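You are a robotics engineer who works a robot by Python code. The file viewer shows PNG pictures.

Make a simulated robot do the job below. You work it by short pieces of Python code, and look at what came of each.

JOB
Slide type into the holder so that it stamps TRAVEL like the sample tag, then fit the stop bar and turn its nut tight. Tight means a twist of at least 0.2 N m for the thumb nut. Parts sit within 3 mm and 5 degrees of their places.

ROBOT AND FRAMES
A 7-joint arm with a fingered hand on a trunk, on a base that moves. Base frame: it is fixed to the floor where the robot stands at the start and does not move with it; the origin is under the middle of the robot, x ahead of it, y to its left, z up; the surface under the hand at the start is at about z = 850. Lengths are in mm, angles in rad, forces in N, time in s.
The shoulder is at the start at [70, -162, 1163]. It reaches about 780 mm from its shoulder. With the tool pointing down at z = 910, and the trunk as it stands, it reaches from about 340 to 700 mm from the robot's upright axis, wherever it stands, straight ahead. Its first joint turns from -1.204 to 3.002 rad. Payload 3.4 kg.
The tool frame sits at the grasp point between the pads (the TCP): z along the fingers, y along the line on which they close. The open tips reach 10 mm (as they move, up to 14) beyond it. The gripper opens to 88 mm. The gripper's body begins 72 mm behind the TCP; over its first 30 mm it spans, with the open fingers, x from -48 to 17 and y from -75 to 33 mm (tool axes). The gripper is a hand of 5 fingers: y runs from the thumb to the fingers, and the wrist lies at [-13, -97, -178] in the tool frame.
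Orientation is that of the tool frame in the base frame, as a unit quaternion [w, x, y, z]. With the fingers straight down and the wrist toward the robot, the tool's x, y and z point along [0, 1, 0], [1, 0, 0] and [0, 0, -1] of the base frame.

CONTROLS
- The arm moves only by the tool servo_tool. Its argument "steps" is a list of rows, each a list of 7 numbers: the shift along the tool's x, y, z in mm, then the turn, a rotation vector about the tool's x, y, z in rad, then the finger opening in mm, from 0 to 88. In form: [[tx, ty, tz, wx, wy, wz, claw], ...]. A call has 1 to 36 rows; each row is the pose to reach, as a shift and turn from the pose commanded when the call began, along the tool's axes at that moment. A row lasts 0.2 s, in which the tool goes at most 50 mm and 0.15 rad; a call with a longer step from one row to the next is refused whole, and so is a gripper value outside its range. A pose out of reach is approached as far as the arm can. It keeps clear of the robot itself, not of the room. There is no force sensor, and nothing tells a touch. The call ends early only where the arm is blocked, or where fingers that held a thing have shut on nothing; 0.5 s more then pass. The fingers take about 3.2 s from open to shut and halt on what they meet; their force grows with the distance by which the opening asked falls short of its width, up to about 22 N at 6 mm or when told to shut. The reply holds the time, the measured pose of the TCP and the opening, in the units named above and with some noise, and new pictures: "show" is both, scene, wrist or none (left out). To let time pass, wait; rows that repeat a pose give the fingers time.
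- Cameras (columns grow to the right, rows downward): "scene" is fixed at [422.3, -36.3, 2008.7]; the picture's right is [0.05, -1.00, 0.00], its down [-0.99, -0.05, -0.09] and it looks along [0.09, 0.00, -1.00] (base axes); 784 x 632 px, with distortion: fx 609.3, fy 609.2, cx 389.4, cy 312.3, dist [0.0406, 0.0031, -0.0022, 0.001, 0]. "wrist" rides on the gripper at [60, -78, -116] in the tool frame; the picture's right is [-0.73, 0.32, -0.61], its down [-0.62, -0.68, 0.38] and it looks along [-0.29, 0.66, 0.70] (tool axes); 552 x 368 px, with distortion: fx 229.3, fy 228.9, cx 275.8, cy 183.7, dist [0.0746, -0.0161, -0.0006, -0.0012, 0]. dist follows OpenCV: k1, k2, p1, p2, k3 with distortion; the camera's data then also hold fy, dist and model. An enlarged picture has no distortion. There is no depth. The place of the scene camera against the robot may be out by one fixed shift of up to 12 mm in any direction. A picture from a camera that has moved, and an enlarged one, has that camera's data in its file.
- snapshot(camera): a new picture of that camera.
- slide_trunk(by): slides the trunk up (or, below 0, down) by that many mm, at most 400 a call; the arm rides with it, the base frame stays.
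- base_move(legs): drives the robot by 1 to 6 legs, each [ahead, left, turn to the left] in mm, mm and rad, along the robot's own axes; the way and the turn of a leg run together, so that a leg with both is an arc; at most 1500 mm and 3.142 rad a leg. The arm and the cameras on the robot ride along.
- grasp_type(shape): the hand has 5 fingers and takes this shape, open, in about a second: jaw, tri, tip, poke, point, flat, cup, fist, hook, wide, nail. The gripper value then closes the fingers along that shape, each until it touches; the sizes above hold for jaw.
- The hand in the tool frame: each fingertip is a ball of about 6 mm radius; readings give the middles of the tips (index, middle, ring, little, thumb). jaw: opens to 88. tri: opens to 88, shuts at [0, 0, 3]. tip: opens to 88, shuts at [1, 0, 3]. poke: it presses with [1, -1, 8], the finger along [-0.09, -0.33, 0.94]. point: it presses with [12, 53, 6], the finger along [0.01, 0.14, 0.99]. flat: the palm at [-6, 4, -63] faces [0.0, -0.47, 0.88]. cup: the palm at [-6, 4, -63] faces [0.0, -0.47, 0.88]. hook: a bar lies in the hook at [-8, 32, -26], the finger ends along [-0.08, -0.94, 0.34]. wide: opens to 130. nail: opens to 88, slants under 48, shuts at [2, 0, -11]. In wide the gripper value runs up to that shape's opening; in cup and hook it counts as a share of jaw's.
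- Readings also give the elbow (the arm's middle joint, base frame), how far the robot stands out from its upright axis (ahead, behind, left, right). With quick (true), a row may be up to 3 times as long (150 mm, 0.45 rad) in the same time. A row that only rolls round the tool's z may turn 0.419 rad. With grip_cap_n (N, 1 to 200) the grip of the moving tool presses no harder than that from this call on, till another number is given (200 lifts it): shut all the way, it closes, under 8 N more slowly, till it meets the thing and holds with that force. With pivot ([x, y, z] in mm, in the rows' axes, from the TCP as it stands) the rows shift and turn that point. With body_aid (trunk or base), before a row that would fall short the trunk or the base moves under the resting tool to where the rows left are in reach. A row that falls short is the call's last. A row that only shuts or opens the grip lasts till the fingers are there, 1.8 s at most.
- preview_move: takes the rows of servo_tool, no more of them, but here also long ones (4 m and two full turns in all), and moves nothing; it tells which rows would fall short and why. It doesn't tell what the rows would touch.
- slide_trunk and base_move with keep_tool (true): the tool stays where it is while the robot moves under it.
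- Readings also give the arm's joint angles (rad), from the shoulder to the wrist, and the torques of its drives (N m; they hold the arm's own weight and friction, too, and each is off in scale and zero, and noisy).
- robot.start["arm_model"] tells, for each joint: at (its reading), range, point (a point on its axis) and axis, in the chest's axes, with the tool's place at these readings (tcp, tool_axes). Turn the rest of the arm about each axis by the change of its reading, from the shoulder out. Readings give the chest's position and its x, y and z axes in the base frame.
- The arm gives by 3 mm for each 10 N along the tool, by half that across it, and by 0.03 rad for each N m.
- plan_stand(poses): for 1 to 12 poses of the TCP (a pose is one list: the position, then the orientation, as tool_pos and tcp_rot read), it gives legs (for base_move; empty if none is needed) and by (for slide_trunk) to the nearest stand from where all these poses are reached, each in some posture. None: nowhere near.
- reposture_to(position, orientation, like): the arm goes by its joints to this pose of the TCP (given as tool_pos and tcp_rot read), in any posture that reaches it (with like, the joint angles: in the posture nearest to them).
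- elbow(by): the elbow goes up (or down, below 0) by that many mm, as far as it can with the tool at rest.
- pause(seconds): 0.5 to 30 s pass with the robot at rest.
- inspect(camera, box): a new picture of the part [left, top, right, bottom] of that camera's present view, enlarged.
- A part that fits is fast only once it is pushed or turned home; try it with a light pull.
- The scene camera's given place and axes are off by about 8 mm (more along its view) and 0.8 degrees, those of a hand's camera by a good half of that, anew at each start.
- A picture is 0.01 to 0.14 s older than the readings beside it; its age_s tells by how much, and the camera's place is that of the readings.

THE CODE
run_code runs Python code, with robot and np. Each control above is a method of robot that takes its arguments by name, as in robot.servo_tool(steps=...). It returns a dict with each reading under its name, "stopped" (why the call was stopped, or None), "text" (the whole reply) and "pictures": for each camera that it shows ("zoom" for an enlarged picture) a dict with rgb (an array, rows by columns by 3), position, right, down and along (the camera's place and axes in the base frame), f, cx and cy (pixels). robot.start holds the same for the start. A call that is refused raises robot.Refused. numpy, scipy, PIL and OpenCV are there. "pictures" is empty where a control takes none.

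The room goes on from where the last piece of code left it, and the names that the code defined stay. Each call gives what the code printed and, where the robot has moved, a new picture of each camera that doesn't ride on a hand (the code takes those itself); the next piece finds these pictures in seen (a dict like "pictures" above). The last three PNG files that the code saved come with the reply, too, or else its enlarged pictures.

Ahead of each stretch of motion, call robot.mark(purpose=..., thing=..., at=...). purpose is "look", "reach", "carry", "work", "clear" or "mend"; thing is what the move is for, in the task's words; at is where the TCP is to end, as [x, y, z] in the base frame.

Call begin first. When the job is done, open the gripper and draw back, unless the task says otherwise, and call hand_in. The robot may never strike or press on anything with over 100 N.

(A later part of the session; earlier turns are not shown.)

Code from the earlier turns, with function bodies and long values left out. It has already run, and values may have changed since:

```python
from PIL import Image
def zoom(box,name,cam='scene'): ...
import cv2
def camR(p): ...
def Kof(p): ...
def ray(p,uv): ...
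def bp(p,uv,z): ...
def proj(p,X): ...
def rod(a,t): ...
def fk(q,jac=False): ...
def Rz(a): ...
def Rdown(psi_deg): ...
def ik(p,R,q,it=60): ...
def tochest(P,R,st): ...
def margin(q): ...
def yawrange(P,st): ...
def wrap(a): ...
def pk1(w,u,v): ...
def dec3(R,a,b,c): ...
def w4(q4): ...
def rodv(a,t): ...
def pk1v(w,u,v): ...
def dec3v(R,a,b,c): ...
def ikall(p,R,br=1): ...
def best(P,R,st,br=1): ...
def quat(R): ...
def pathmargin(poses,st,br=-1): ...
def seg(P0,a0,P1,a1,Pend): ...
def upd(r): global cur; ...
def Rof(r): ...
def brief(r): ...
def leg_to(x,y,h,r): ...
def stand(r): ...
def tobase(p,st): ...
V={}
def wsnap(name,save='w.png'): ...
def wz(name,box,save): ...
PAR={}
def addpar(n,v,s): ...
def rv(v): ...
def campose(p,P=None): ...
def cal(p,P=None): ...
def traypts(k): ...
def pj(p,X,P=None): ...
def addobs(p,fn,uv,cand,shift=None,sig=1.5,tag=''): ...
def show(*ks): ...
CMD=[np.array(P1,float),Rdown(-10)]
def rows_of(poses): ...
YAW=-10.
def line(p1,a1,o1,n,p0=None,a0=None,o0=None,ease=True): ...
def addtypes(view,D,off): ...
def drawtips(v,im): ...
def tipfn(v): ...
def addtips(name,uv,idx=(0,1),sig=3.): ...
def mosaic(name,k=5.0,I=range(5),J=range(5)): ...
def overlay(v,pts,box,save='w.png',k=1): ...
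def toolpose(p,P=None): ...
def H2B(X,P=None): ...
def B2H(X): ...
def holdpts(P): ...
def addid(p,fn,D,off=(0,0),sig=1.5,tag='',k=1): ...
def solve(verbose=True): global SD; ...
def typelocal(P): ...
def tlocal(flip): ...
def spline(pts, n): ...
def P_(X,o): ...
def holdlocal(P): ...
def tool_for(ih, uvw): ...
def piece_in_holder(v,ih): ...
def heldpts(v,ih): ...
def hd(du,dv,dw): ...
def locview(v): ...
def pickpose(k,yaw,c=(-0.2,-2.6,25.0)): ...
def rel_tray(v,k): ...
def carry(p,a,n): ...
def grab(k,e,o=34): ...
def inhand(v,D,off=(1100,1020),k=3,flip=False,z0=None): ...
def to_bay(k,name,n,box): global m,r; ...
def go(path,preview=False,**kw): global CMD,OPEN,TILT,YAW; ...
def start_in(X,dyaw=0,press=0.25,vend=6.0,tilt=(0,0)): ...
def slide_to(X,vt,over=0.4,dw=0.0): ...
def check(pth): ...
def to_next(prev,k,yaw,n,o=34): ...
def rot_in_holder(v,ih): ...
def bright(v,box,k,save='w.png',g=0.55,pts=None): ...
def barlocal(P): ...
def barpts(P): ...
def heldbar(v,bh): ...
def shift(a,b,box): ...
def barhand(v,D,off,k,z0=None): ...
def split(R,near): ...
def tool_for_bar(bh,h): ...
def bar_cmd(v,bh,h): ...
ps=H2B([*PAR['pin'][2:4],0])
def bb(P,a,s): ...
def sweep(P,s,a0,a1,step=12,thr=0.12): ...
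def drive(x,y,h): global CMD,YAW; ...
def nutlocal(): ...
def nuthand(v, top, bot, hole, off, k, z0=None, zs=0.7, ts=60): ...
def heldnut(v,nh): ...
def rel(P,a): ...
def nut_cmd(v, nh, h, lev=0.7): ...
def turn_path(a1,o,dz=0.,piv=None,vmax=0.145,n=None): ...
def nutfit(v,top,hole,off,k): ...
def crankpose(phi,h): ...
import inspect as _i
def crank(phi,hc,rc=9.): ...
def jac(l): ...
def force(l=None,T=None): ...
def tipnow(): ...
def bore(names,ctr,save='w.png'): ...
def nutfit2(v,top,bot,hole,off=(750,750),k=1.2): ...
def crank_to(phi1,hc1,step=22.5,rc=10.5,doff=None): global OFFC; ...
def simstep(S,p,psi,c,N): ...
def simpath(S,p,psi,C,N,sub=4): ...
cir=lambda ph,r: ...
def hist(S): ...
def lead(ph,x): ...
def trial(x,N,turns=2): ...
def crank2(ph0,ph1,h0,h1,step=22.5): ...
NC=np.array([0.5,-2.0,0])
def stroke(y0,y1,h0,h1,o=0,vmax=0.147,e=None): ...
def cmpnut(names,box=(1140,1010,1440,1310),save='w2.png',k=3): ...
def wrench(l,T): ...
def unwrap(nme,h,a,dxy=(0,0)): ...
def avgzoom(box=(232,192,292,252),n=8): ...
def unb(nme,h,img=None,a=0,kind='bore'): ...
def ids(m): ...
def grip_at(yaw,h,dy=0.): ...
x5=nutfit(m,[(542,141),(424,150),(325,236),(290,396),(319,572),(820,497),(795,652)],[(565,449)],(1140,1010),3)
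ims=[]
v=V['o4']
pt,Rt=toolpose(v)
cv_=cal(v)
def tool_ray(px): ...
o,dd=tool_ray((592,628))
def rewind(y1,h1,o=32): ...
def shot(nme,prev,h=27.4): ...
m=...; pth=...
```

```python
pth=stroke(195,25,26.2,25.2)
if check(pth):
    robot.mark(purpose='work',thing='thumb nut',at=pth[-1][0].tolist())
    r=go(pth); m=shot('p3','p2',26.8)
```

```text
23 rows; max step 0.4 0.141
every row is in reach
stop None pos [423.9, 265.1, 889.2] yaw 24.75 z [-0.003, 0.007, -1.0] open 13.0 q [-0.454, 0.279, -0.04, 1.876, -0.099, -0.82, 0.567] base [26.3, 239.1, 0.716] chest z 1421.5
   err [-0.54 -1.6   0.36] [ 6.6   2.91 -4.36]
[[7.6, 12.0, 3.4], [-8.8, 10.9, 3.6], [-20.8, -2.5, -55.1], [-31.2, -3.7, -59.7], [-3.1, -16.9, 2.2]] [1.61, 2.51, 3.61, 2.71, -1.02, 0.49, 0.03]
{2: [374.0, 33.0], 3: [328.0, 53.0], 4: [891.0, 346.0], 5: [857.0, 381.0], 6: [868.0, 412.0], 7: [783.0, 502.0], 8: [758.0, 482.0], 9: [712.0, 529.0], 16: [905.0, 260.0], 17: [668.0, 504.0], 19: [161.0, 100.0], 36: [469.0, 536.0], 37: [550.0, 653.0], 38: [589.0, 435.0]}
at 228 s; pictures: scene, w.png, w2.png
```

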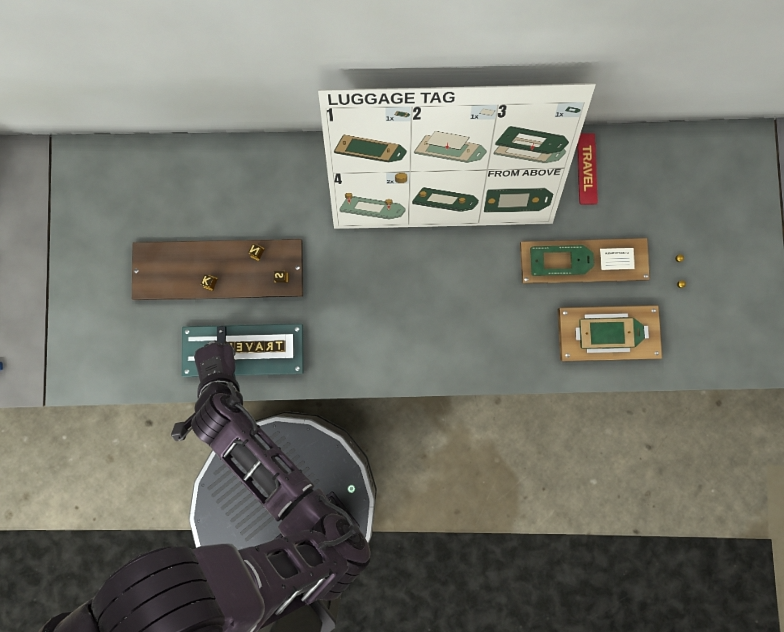

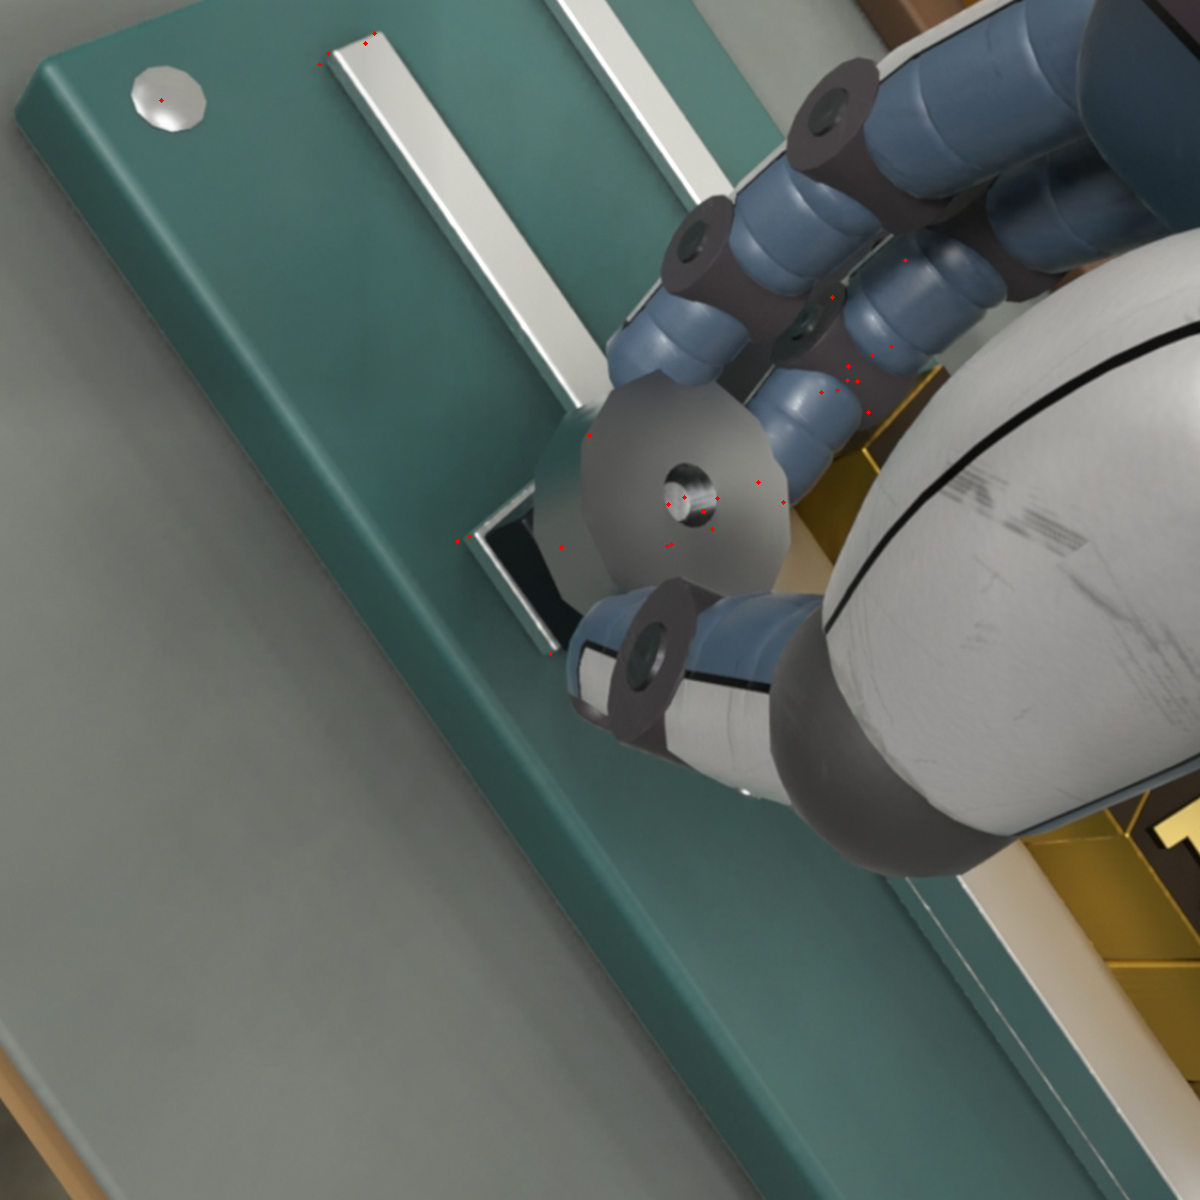

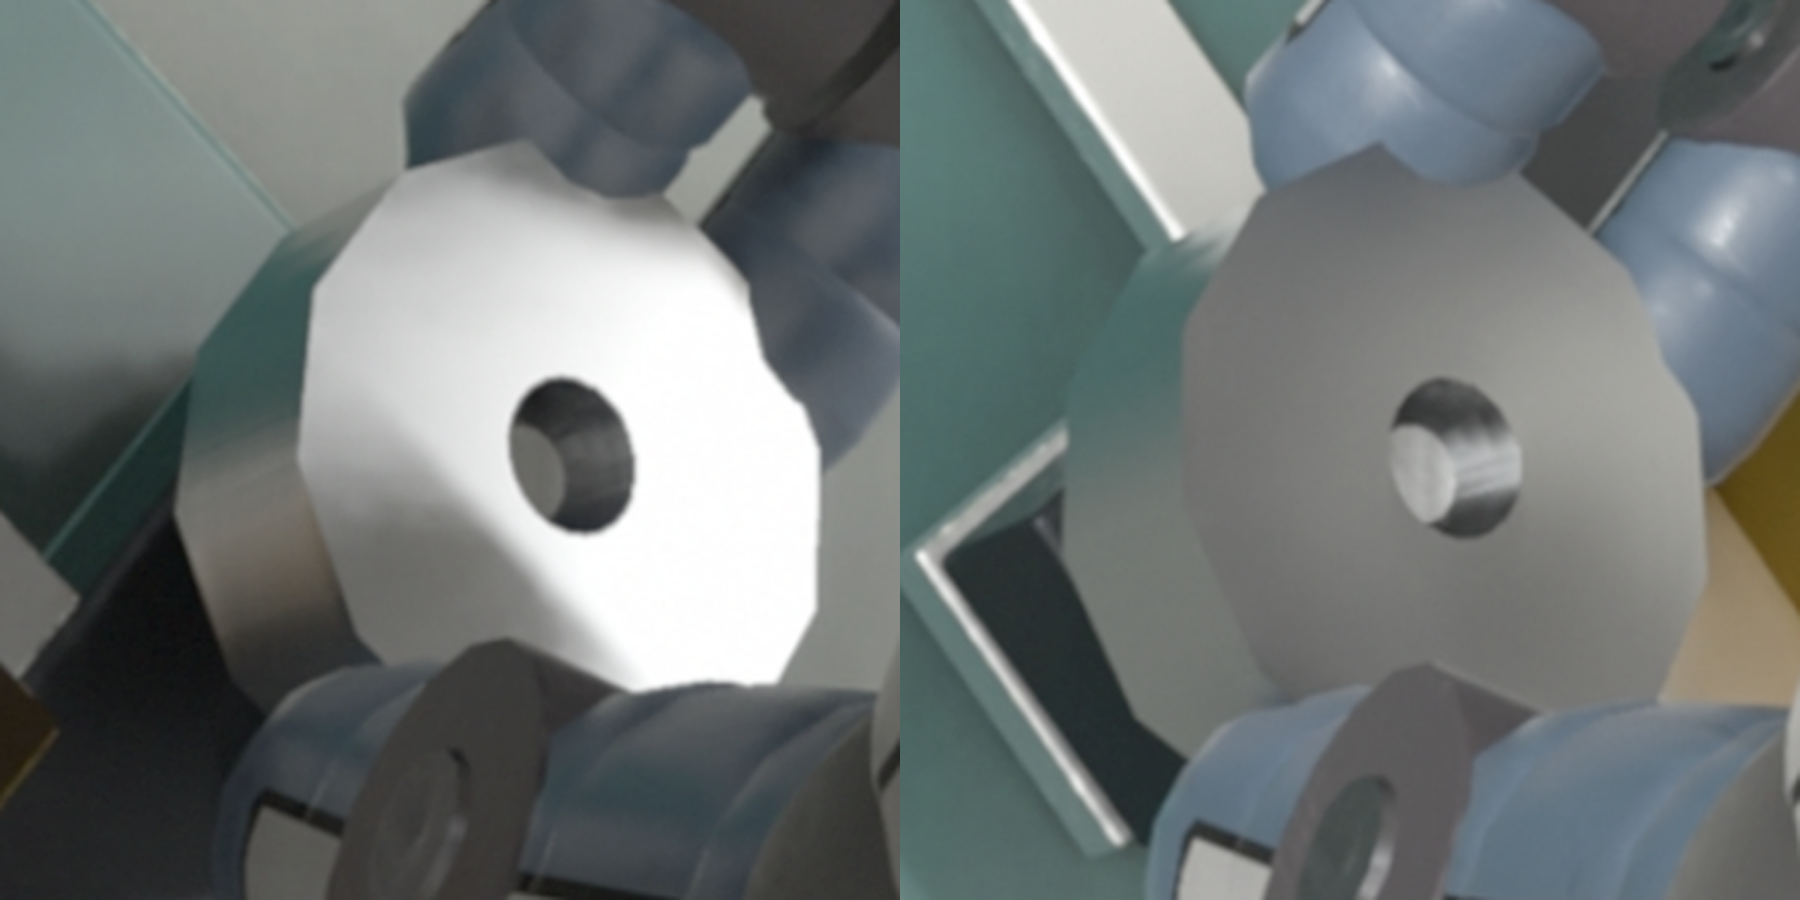

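```python
m=V['p3']
addid(m,holdpts,{19:(169,98),2:(381,32),3:(335,52),36:(476,534),37:(556,650)},(750,750),k=1.2,tag='p3'); locview(m)
x5=nutfit(m,[(479,144),(360,198),(286,333),(289,509),(806,579),(798,411),(728,266),(619,173)],[(556,458)],(1140,1010),3)
print(cur['text'])
for y1 in (293,270,240,205):
    print(y1); check(rewind(y1,26.0))
```

```text
vp3 [-0.68  0.23 -0.29 -0.37  0.4   0.61] sd [0.26 0.14 0.38 3.53 3.9  2.69] maxres 0.2
nut top h 26.79 flat normal 22.3 (mod 30) [ 0.02 -0.04] maxres 2.1
time: 227.9
tool_pos: [423.9, 265.1, 889.2]
tcp_rot: [-0.003, 0.539, 0.842, 0.002]
opening: 13.0
shape: tri
fingertips: [[7.6, 12.0, 3.4], [-8.8, 10.9, 3.6], [-20.8, -2.5, -55.1], [-31.2, -3.7, -59.7], [-3.1, -16.9, 2.2]]
joint angles: [-0.454, 0.279, -0.04, 1.876, -0.099, -0.82, 0.567]
joint torques: [1.61, 2.51, 3.61, 2.71, -1.02, 0.49, 0.03]
elbow: [159.6, 28.3, 1139.1]
joints allow a turn about the tool's z of: [0.698, -1.047]
trunk travel left (down, up): [-907.0, 33.0]
robot x, y, heading: [26.3, 239.1, 0.716]
stands out: [361.0, 261.0, 261.0, 310.0]
chest position: [35.5, 234.7, 1421.5]
chest axes: [[0.7519, 0.6593, -0.0049], [-0.6592, 0.7519, 0.0062], [0.0078, -0.0014, 1.0]]
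293
20 rows; max step 4.7 0.404
every row is in reach
270
19 rows; max step 4.7 0.405
every row is in reach
240
18 rows; max step 4.7 0.388
every row is in reach
205
17 rows; max step 4.7 0.353
every row is in reach
at 228 s; pictures: scene
```

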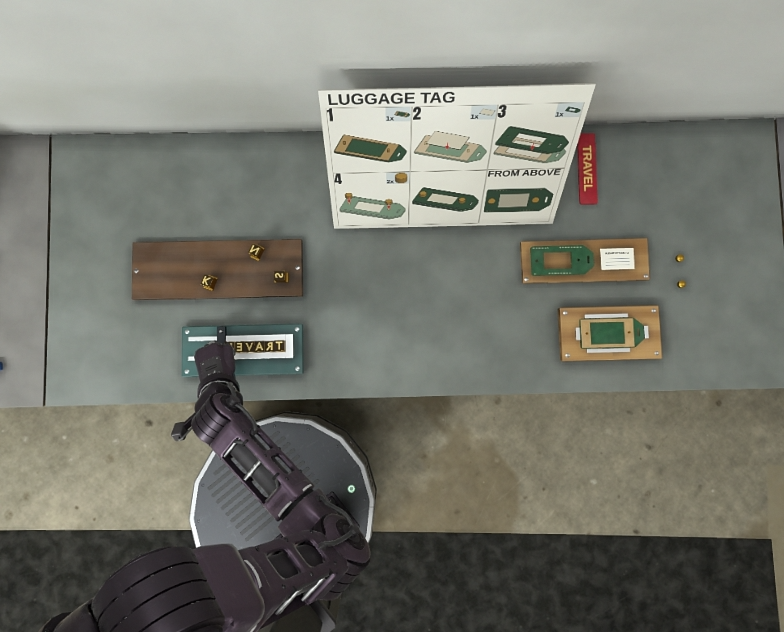

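```python
exec(_i.getsource(rewind).replace('o=32):','o=32,HT=38.5):').replace('HT=38.5; ',''))
pth=rewind(290,26.1,HT=41)
if check(pth):
    robot.mark(purpose='reach',thing='thumb nut',at=pth[-1][0].tolist())
    r=go(pth); m=shot('q1','p3',26.8)
    if not r['stopped'] and 12<r['opening']<21:
        pth=stroke(290,195,25.9,25.7)
        if check(pth):
            robot.mark(purpose='work',thing='thumb nut',at=pth[-1][0].tolist())
            r=go(pth); m=shot('q2','q1',26.5)
```

```text
20 rows; max step 5.6 0.399
every row is in reach
stop None pos [424.0, 264.2, 889.6] yaw -70.30 z [-0.004, 0.001, -1.0] open 15.1 q [1.155, 0.492, -2.389, 1.606, 1.157, -1.281, -2.873] base [26.3, 239.0, 0.716] chest z 1419.5
   err [ 1.37  0.14 -0.14] [ 1.28  4.29 -5.28]
[[7.7, 10.9, 4.5], [-8.6, 11.9, 3.4], [-21.3, -6.0, -51.7], [-30.1, -6.3, -55.0], [0.4, -19.5, 1.9]] [11.05, -0.37, 2.38, 0.45, 0.33, -0.19, 0.04]
{3: [22.0, 967.0], 4: [355.0, 110.0], 5: [409.0, 179.0], 6: [441.0, 174.0], 7: [556.0, 319.0], 8: [543.0, 349.0], 9: [595.0, 415.0], 13: [969.0, 34.0], 15: [999.0, 4.0], 16: [264.0, 66.0], 17: [683.0, 523.0], 19: [139.0, 1183.0], 36: [581.0, 670.0], 37: [658.0, 576.0], 38: [466.0, 528.0]}
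14 rows; max step 0.3 0.138
every row is in reach
stop None pos [420.7, 266.5, 889.1] yaw -165.37 z [-0.004, 0.001, -1.0] open 12.6 q [0.963, 0.757, -1.943, 1.262, 1.95, -1.086, -2.384] base [26.3, 239.1, 0.716] chest z 1423.8
   err [ 0.34  0.81 -0.24] [ 0.85  4.39 -6.42]
[[10.2, 10.6, 3.7], [-7.6, 11.7, 2.6], [-20.5, -3.5, -54.6], [-30.8, -4.9, -60.2], [-0.6, -16.6, 2.4]] [11.06, 2.6, 3.41, -1.26, -0.12, 0.06, 0.03]
{2: [850.0, 1071.0], 3: [875.0, 1007.0], 4: [180.0, 947.0], 5: [264.0, 840.0], 6: [243.0, 794.0], 7: [397.0, 607.0], 8: [435.0, 623.0], 9: [492.0, 551.0], 16: [198.0, 1123.0], 17: [673.0, 499.0], 19: [938.0, 871.0], 36: [648.0, 536.0], 37: [560.0, 442.0], 38: [554.0, 672.0]}
at 238 s; pictures: scene, w.png, w2.png
```

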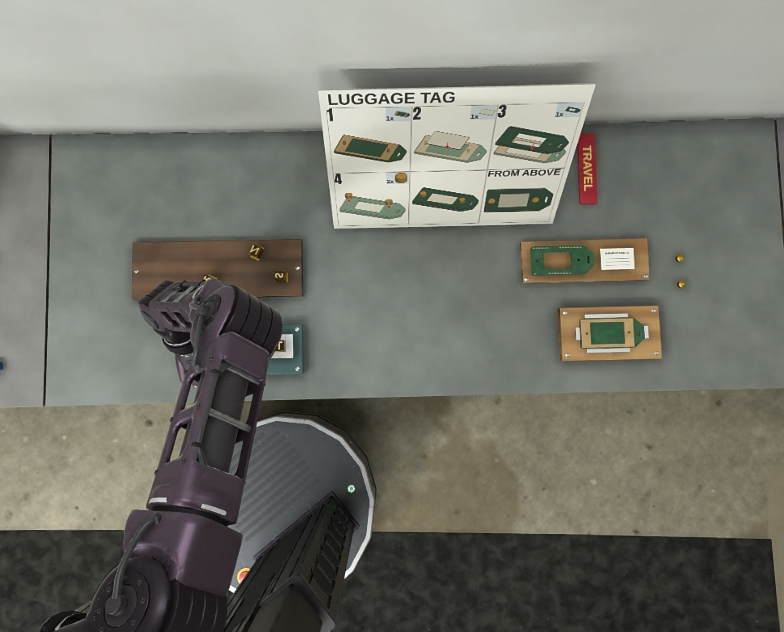

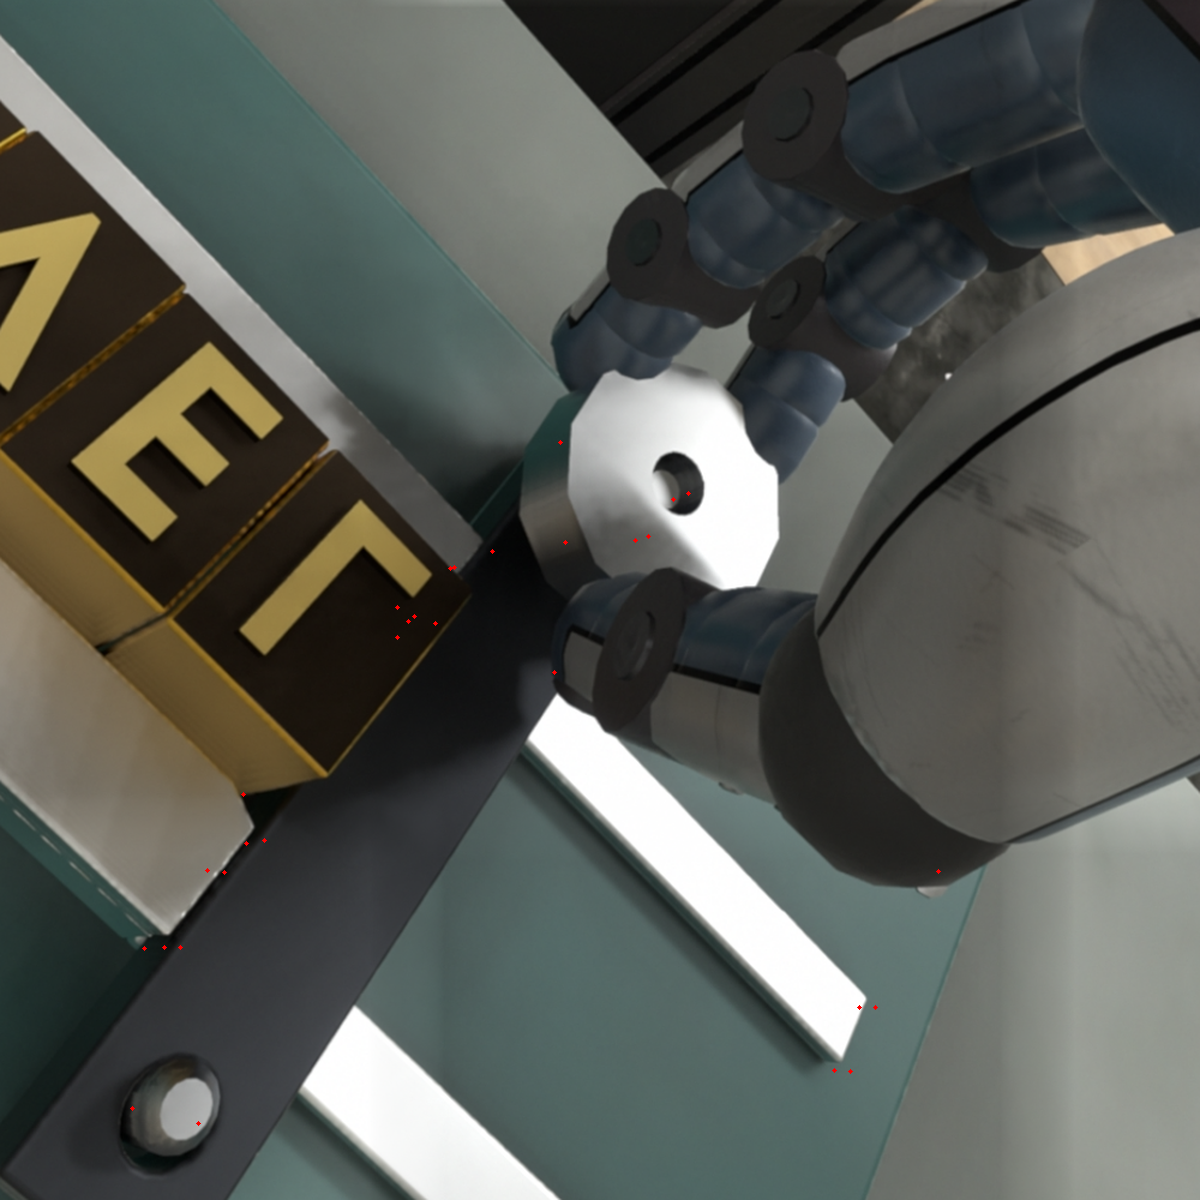

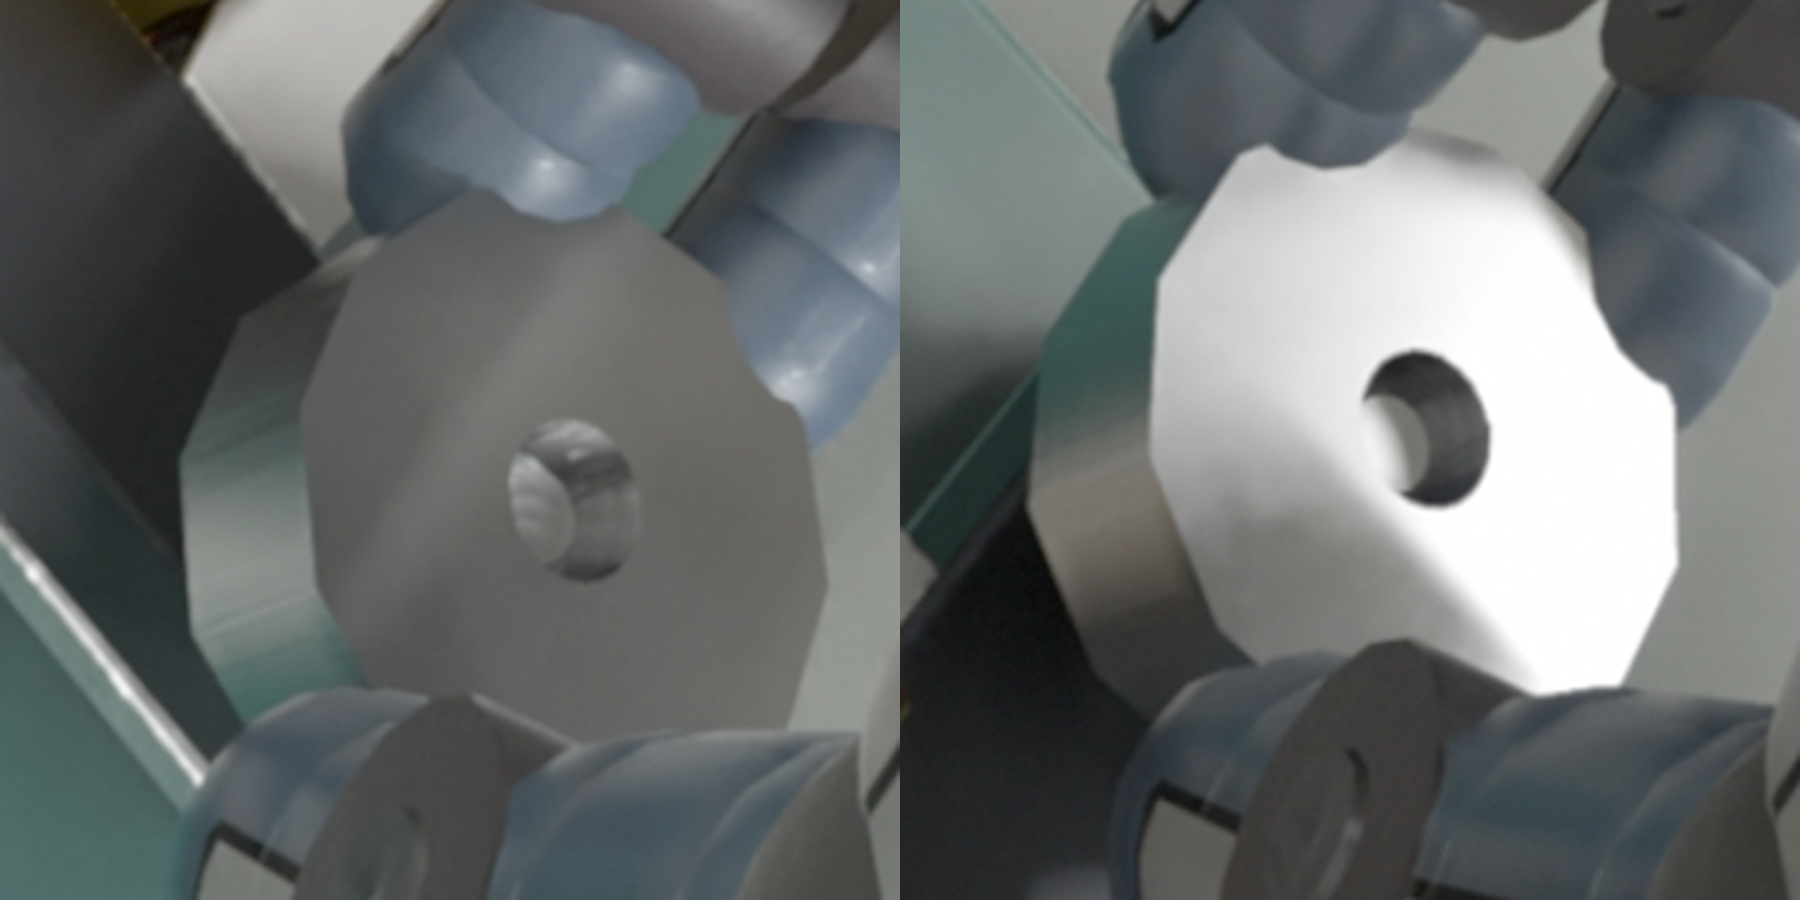

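```python
m=V['q2']
addid(m,holdpts,{16:(186,1109),4:(169,934),5:(254,828),6:(233,780),9:(482,540),2:(840,1060),3:(866,997)},(750,750),k=1.2,tag='q2'); locview(m)
x4=nutfit(m,[(341,158),(257,282),(250,456),(317,625),(778,560),(775,400),(596,148)],[(526,428)],(1140,1010),3)
pt,Rt=toolpose(m); print('stud in tool',(ps+[0,0,26.6]-pt)@Rt,'tool-cmd',pt-CMD[0])
def grip_at(yaw,h,dy=0.): return ps+[0,0,h]-Rdown(yaw)@(NC+[0,dy,0])+[np.interp(yaw,[25,105,193,285],[.6,.8,.5,.4]),np.interp(yaw,[25,105,193,285],[1.,.7,-.8,.3]),0]
pth=stroke(195,181,25.7,25.6)
robot.mark(purpose='work',thing='thumb nut',at=pth[-1][0].tolist())
r=go(pth); m=shot('q3','q2',26.5)
```

```text
vq2 [ 0.13  1.39  0.28  1.41  0.58 -0.96] sd [0.11 0.15 0.35 3.02 3.65 1.57] maxres 0.8
nut top h 26.53 flat normal 9.1 (mod 30) [ 0.01 -0.02] maxres 1.5
stud in tool [ 2.09 -1.14 -0.97] tool-cmd [-0.37  1.76 -0.06]
stop None pos [419.6, 268.6, 889.1] yaw -179.03 z [-0.006, 0.006, -1.0] open 12.0 q [0.941, 0.812, -1.922, 1.278, 2.053, -0.991, -2.292] base [26.3, 239.0, 0.716] chest z 1421.7
   err [-0.55  3.02 -0.14] [ 5.61  5.71 -0.48]
[[11.1, 9.8, 4.4], [-8.9, 10.8, 2.8], [-20.5, -3.5, -54.6], [-30.8, -4.9, -60.2], [0.1, -18.0, 1.7]] [8.97, 3.53, 2.25, -1.34, -0.08, -0.52, 0.16]
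{2: [908.0, 950.0], 3: [920.0, 887.0], 4: [287.0, 1050.0], 5: [343.0, 924.0], 6: [313.0, 886.0], 7: [419.0, 659.0], 8: [458.0, 664.0], 9: [498.0, 576.0], 17: [668.0, 491.0], 19: [954.0, 744.0], 36: [636.0, 506.0], 37: [535.0, 435.0], 38: [575.0, 665.0]}
at 239 s; pictures: scene, w.png, w2.png
```

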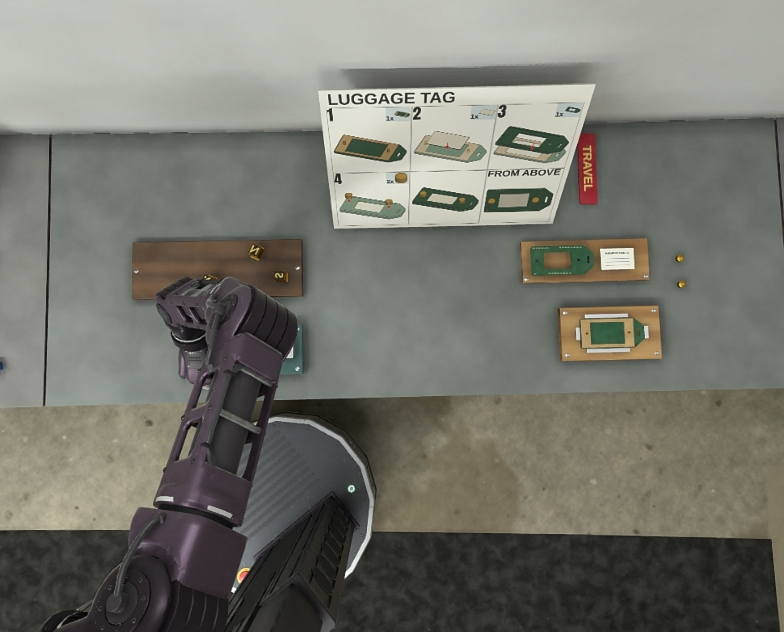

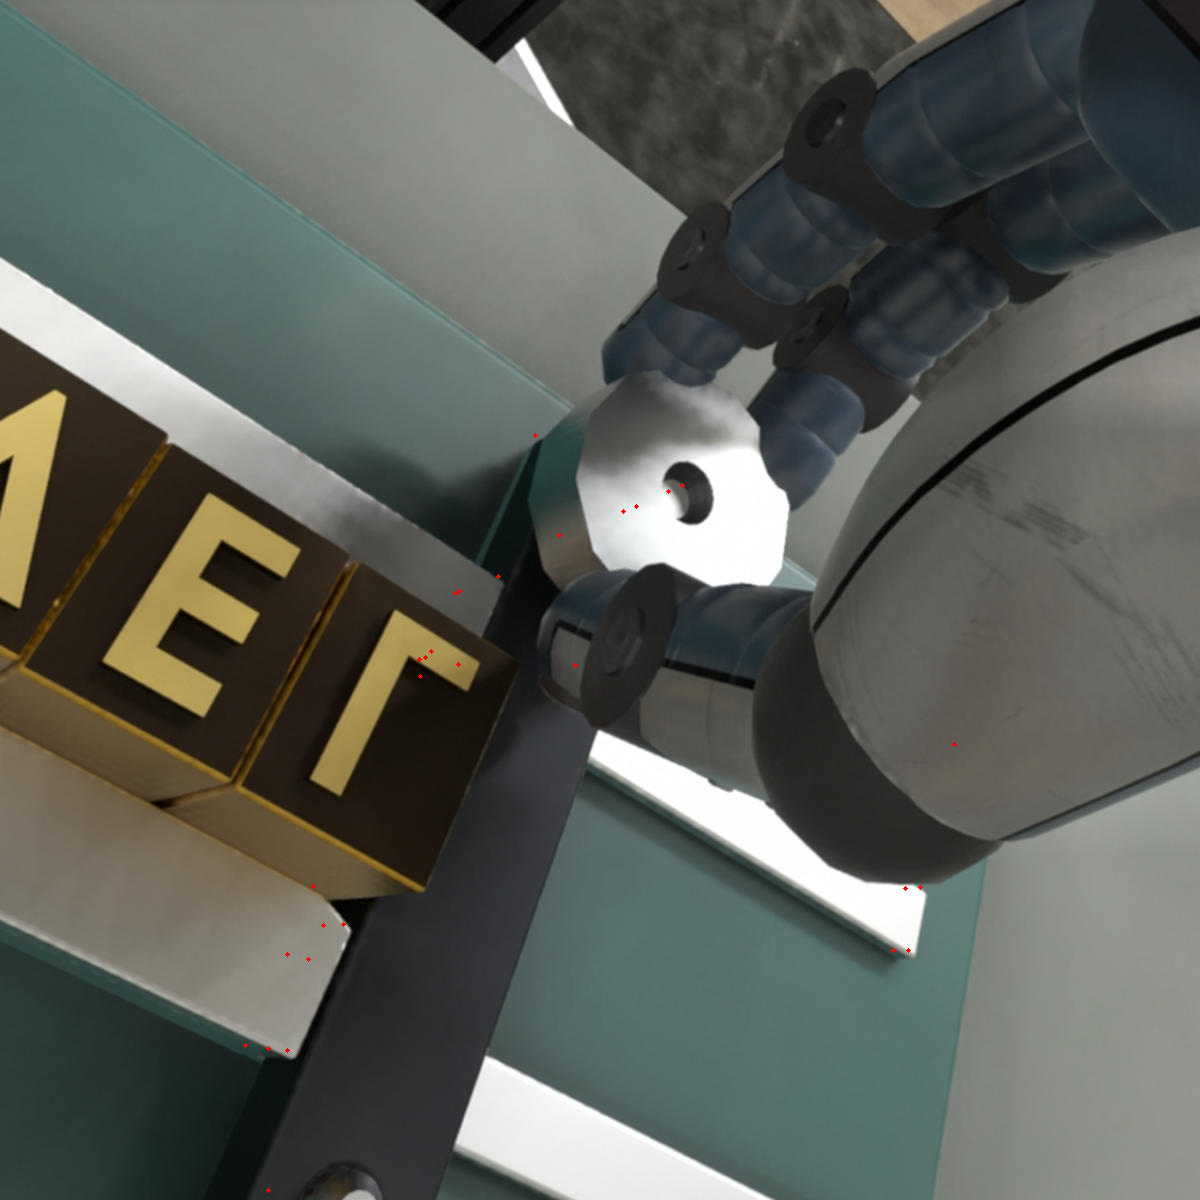

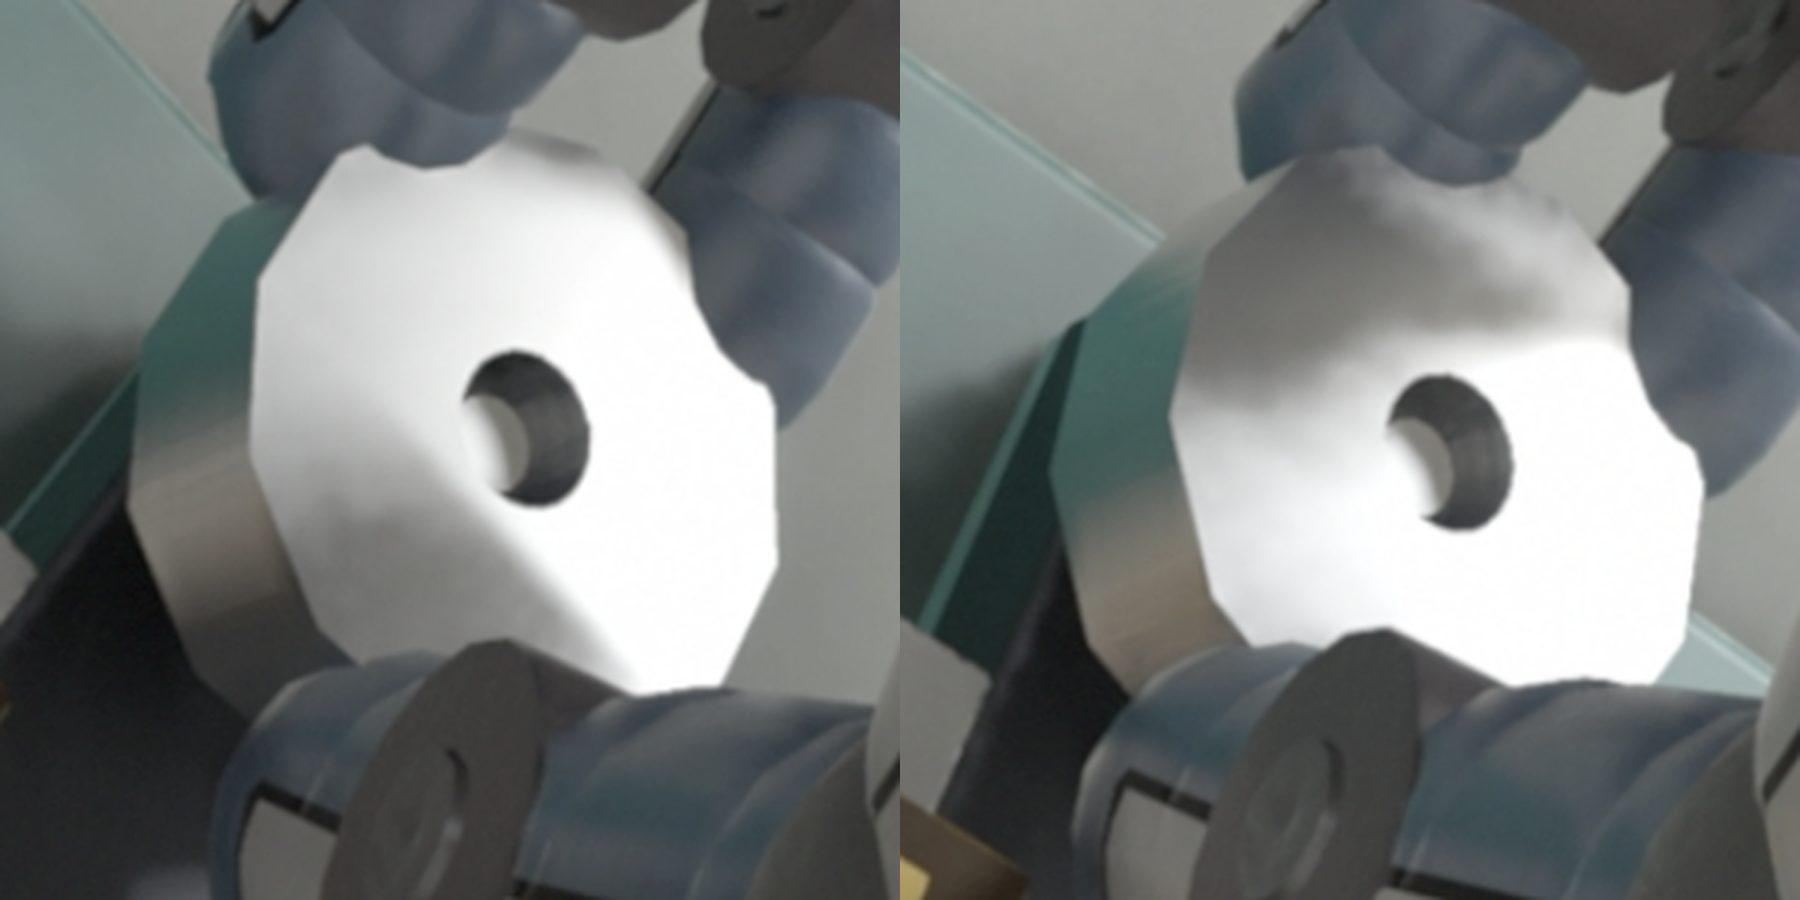

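```python
pth=stroke(181,37,25.6,24.8)
if check(pth):
    robot.mark(purpose='work',thing='thumb nut',at=pth[-1][0].tolist())
    r=go(pth); m=shot('q4','q3',26.1)
```

```text
20 rows; max step 0.4 0.14
every row is in reach
stop None pos [423.2, 267.8, 889.4] yaw 36.92 z [-0.007, 0.004, -1.0] open 13.3 q [0.525, 1.031, -1.744, 1.859, 2.805, 0.918, -1.197] base [26.3, 239.1, 0.716] chest z 1420.8
   err [-0.95  0.33  0.96] [ 3.57  7.16 -1.38]
[[7.3, 12.6, 4.4], [-9.9, 11.4, 2.7], [-20.5, -3.5, -54.6], [-30.8, -4.9, -60.2], [-2.2, -18.2, 2.4]] [5.68, 7.6, 2.68, -1.26, -0.11, 1.42, -0.1]
{0: [677.0, 5.0], 1: [642.0, 12.0], 2: [483.0, 41.0], 3: [437.0, 49.0], 4: [938.0, 431.0], 5: [897.0, 456.0], 6: [904.0, 488.0], 7: [801.0, 554.0], 8: [779.0, 528.0], 9: [725.0, 562.0], 16: [965.0, 348.0], 17: [680.0, 510.0], 19: [276.0, 60.0], 36: [484.0, 519.0], 37: [542.0, 651.0], 38: [620.0, 452.0]}
at 243 s; pictures: scene, w.png, w2.png
```

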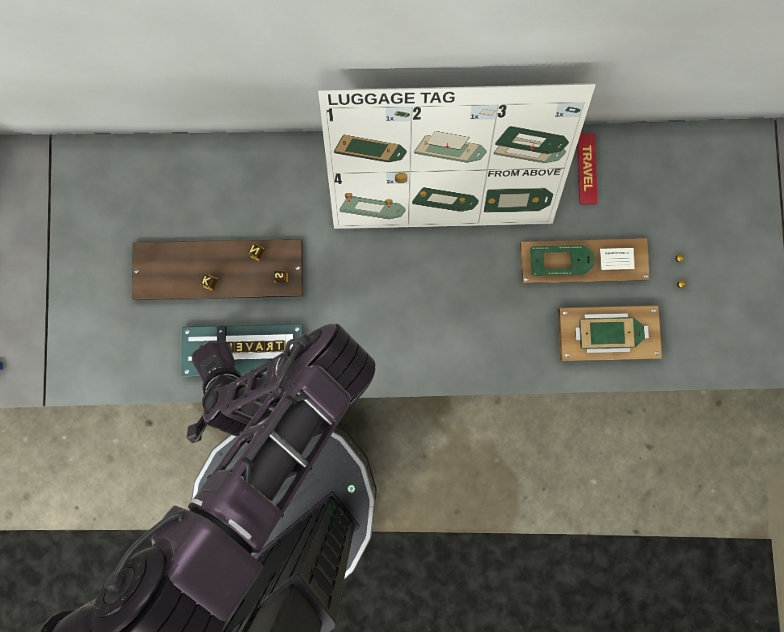

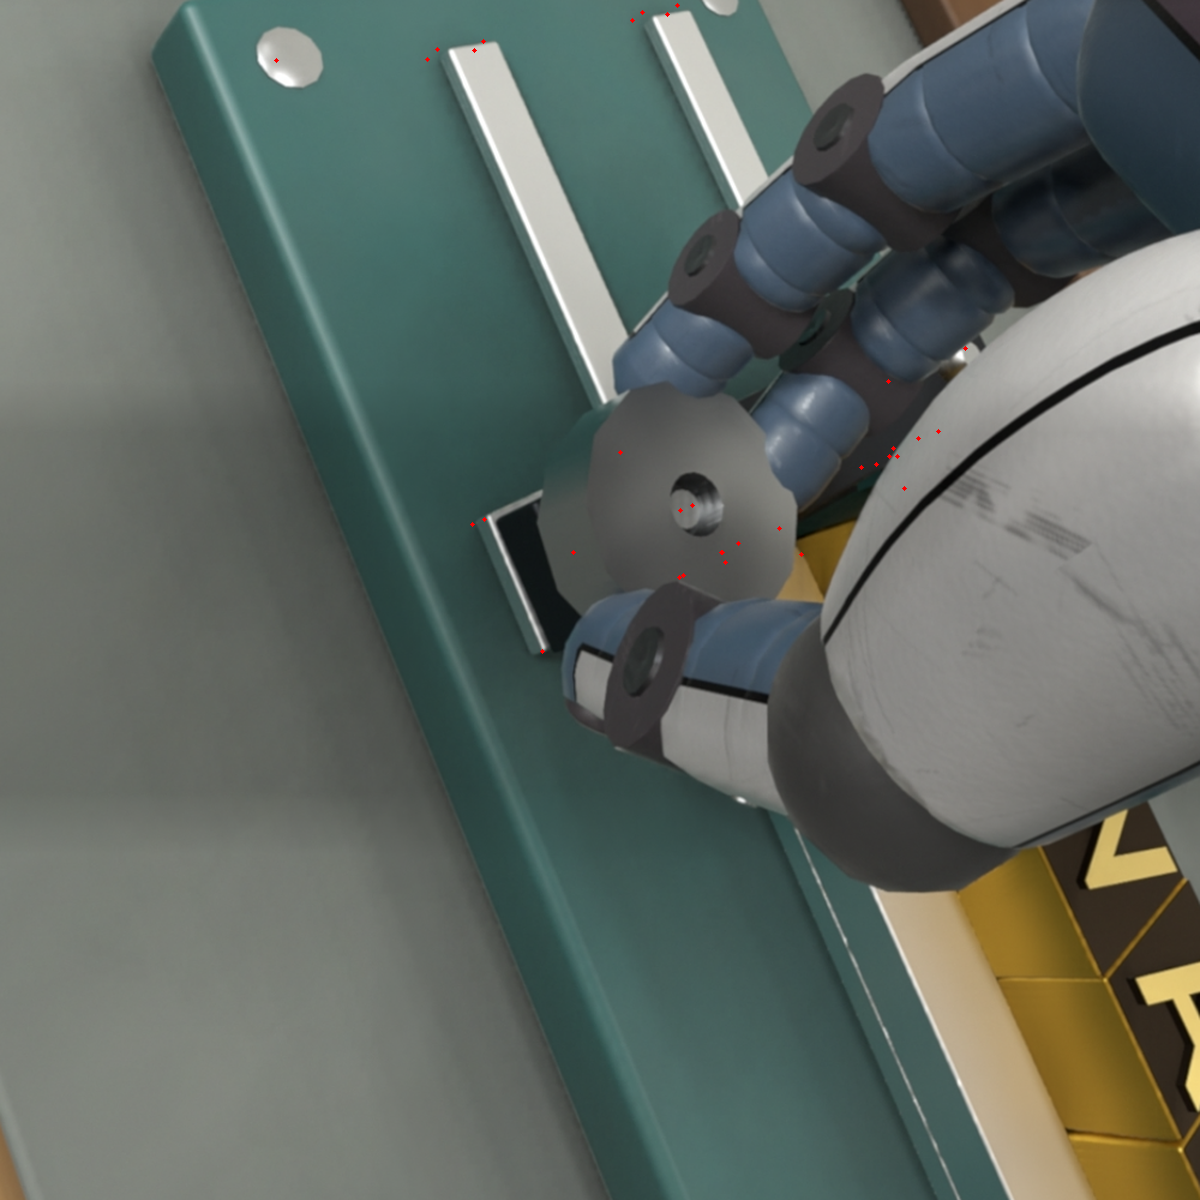

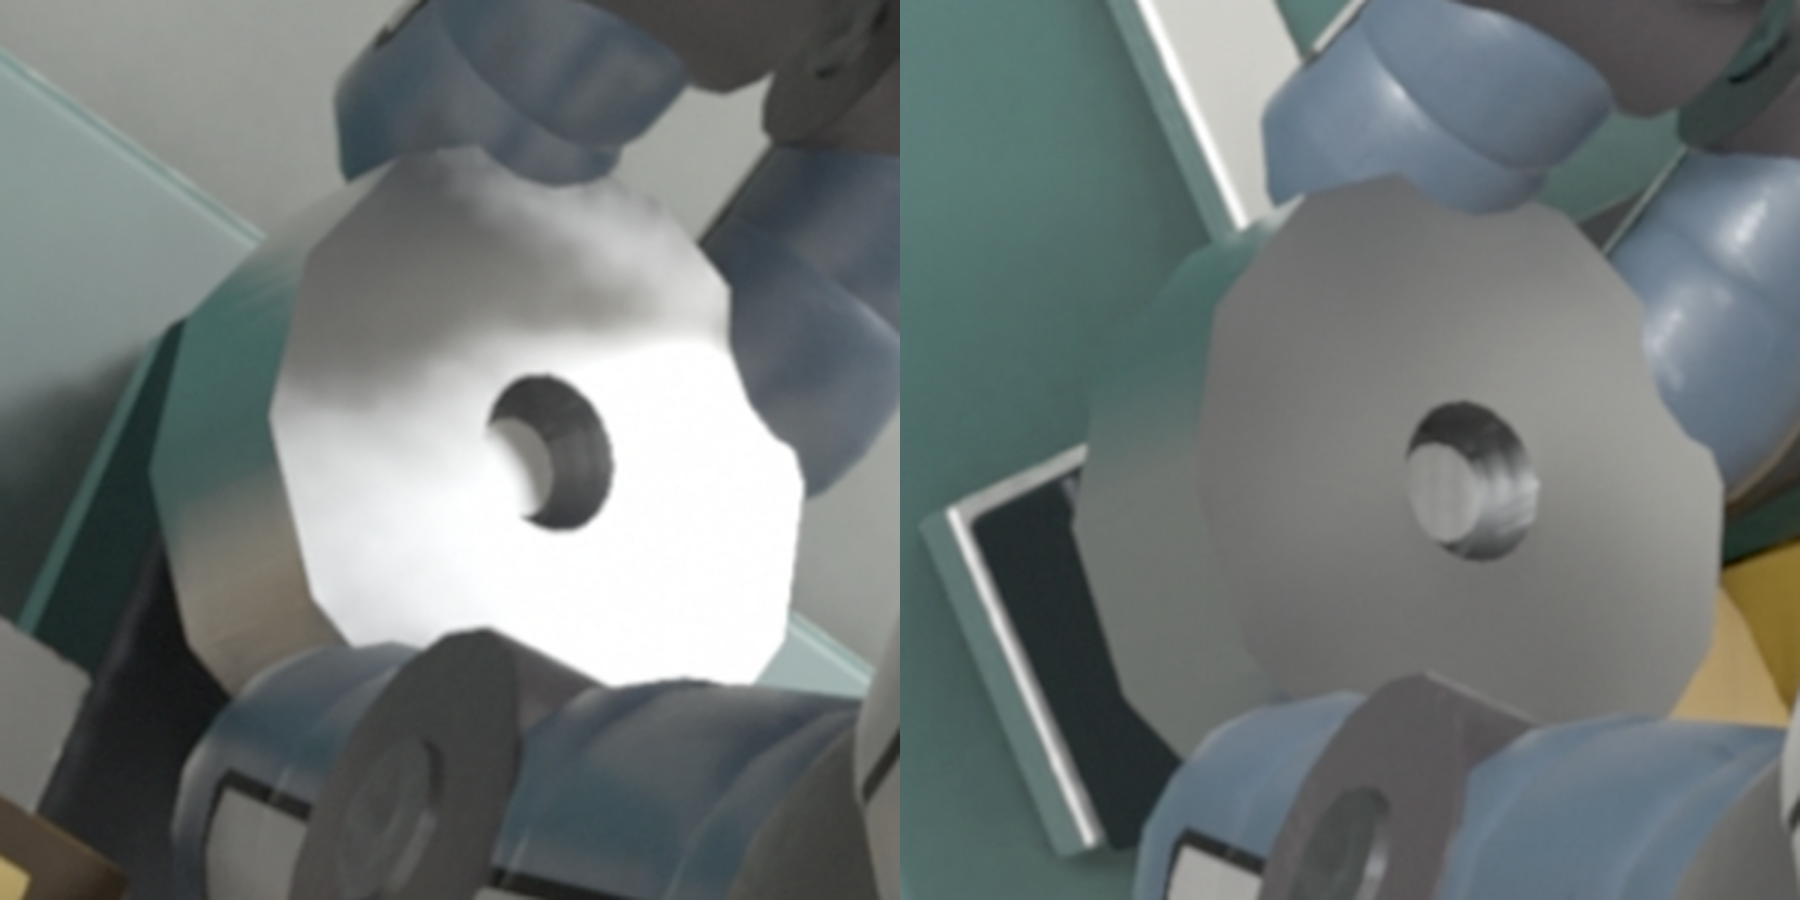

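```python
m=V['q4']
addid(m,holdpts,{19:(289,57),2:(496,41),3:(449,48),0:(689,10),1:(653,16),36:(490,516),37:(546,649)},(750,750),k=1.2,tag='q4'); locview(m)
x5=nutfit(m,[(506,175),(397,200),(318,305),(298,475),(823,490),(815,645)],[(573,481)],(1140,1010),3)
pth=rewind(292,25.1)
if check(pth):
    robot.mark(purpose='reach',thing='thumb nut',at=pth[-1][0].tolist())
    r=go(pth); m=shot('r1','q4',26.1)
    if not r['stopped'] and 11<r['opening']<21:
        pth=stroke(292,200,25.0,24.8)
        if check(pth):
            robot.mark(purpose='work',thing='thumb nut',at=pth[-1][0].tolist())
            r=go(pth); m=shot('r2','r1',25.9)
```

```text
vq4 [-0.73  0.18 -0.12 -1.38 -0.14 13.95] sd [0.28 0.15 0.41 3.6  3.45 2.75] maxres 0.7
nut top h 25.59 flat normal 26.7 (mod 30) [0.01 0.03] maxres 7.6
20 rows; max step 4.9 0.38
every row is in reach
stop None pos [421.9, 262.9, 889.7] yaw -68.32 z [-0.005, 0.005, -1.0] open 17.6 q [1.133, 0.506, -2.361, 1.611, 1.114, -1.306, -2.89] base [26.3, 239.0, 0.716] chest z 1421.0
   err [-0.4  -1.07  0.96] [ 5.13  5.07 -5.66]
[[6.6, 13.0, 3.7], [-6.5, 11.9, 3.1], [-21.1, -4.7, -51.1], [-30.1, -6.4, -56.1], [0.5, -18.6, 1.9]] [11.82, 0.34, 2.83, -0.41, -0.11, -0.51, 0.14]
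{4: [357.0, 87.0], 5: [410.0, 158.0], 6: [442.0, 153.0], 7: [552.0, 302.0], 8: [538.0, 331.0], 9: [589.0, 399.0], 13: [979.0, 40.0], 15: [1010.0, 11.0], 16: [268.0, 39.0], 17: [672.0, 506.0], 19: [102.0, 1147.0], 36: [567.0, 655.0], 37: [648.0, 564.0], 38: [455.0, 507.0]}
13 rows; max step 0.3 0.146
every row is in reach
stop None pos [420.1, 266.2, 889.1] yaw -160.21 z [0.001, 0.002, -1.0] open 14.6 q [0.958, 0.744, -1.93, 1.267, 1.89, -1.124, -2.41] base [26.3, 239.1, 0.716] chest z 1421.3
   err [0.04 1.42 0.66] [ 1.64 -1.15 -3.65]
[[7.5, 11.4, 2.7], [-5.4, 11.3, 3.2], [-20.7, -4.7, -55.1], [-30.0, -3.7, -58.9], [0.8, -18.2, 2.2]] [10.23, 3.2, 2.59, -2.28, -0.47, -0.12, 0.15]
{2: [821.0, 1114.0], 3: [852.0, 1051.0], 4: [147.0, 900.0], 5: [240.0, 803.0], 6: [224.0, 754.0], 7: [394.0, 586.0], 8: [430.0, 606.0], 9: [493.0, 541.0], 16: [148.0, 1076.0], 17: [677.0, 502.0], 19: [928.0, 920.0], 36: [653.0, 547.0], 37: [572.0, 445.0], 38: [548.0, 673.0]}
at 253 s; pictures: scene, w.png, w2.png
```

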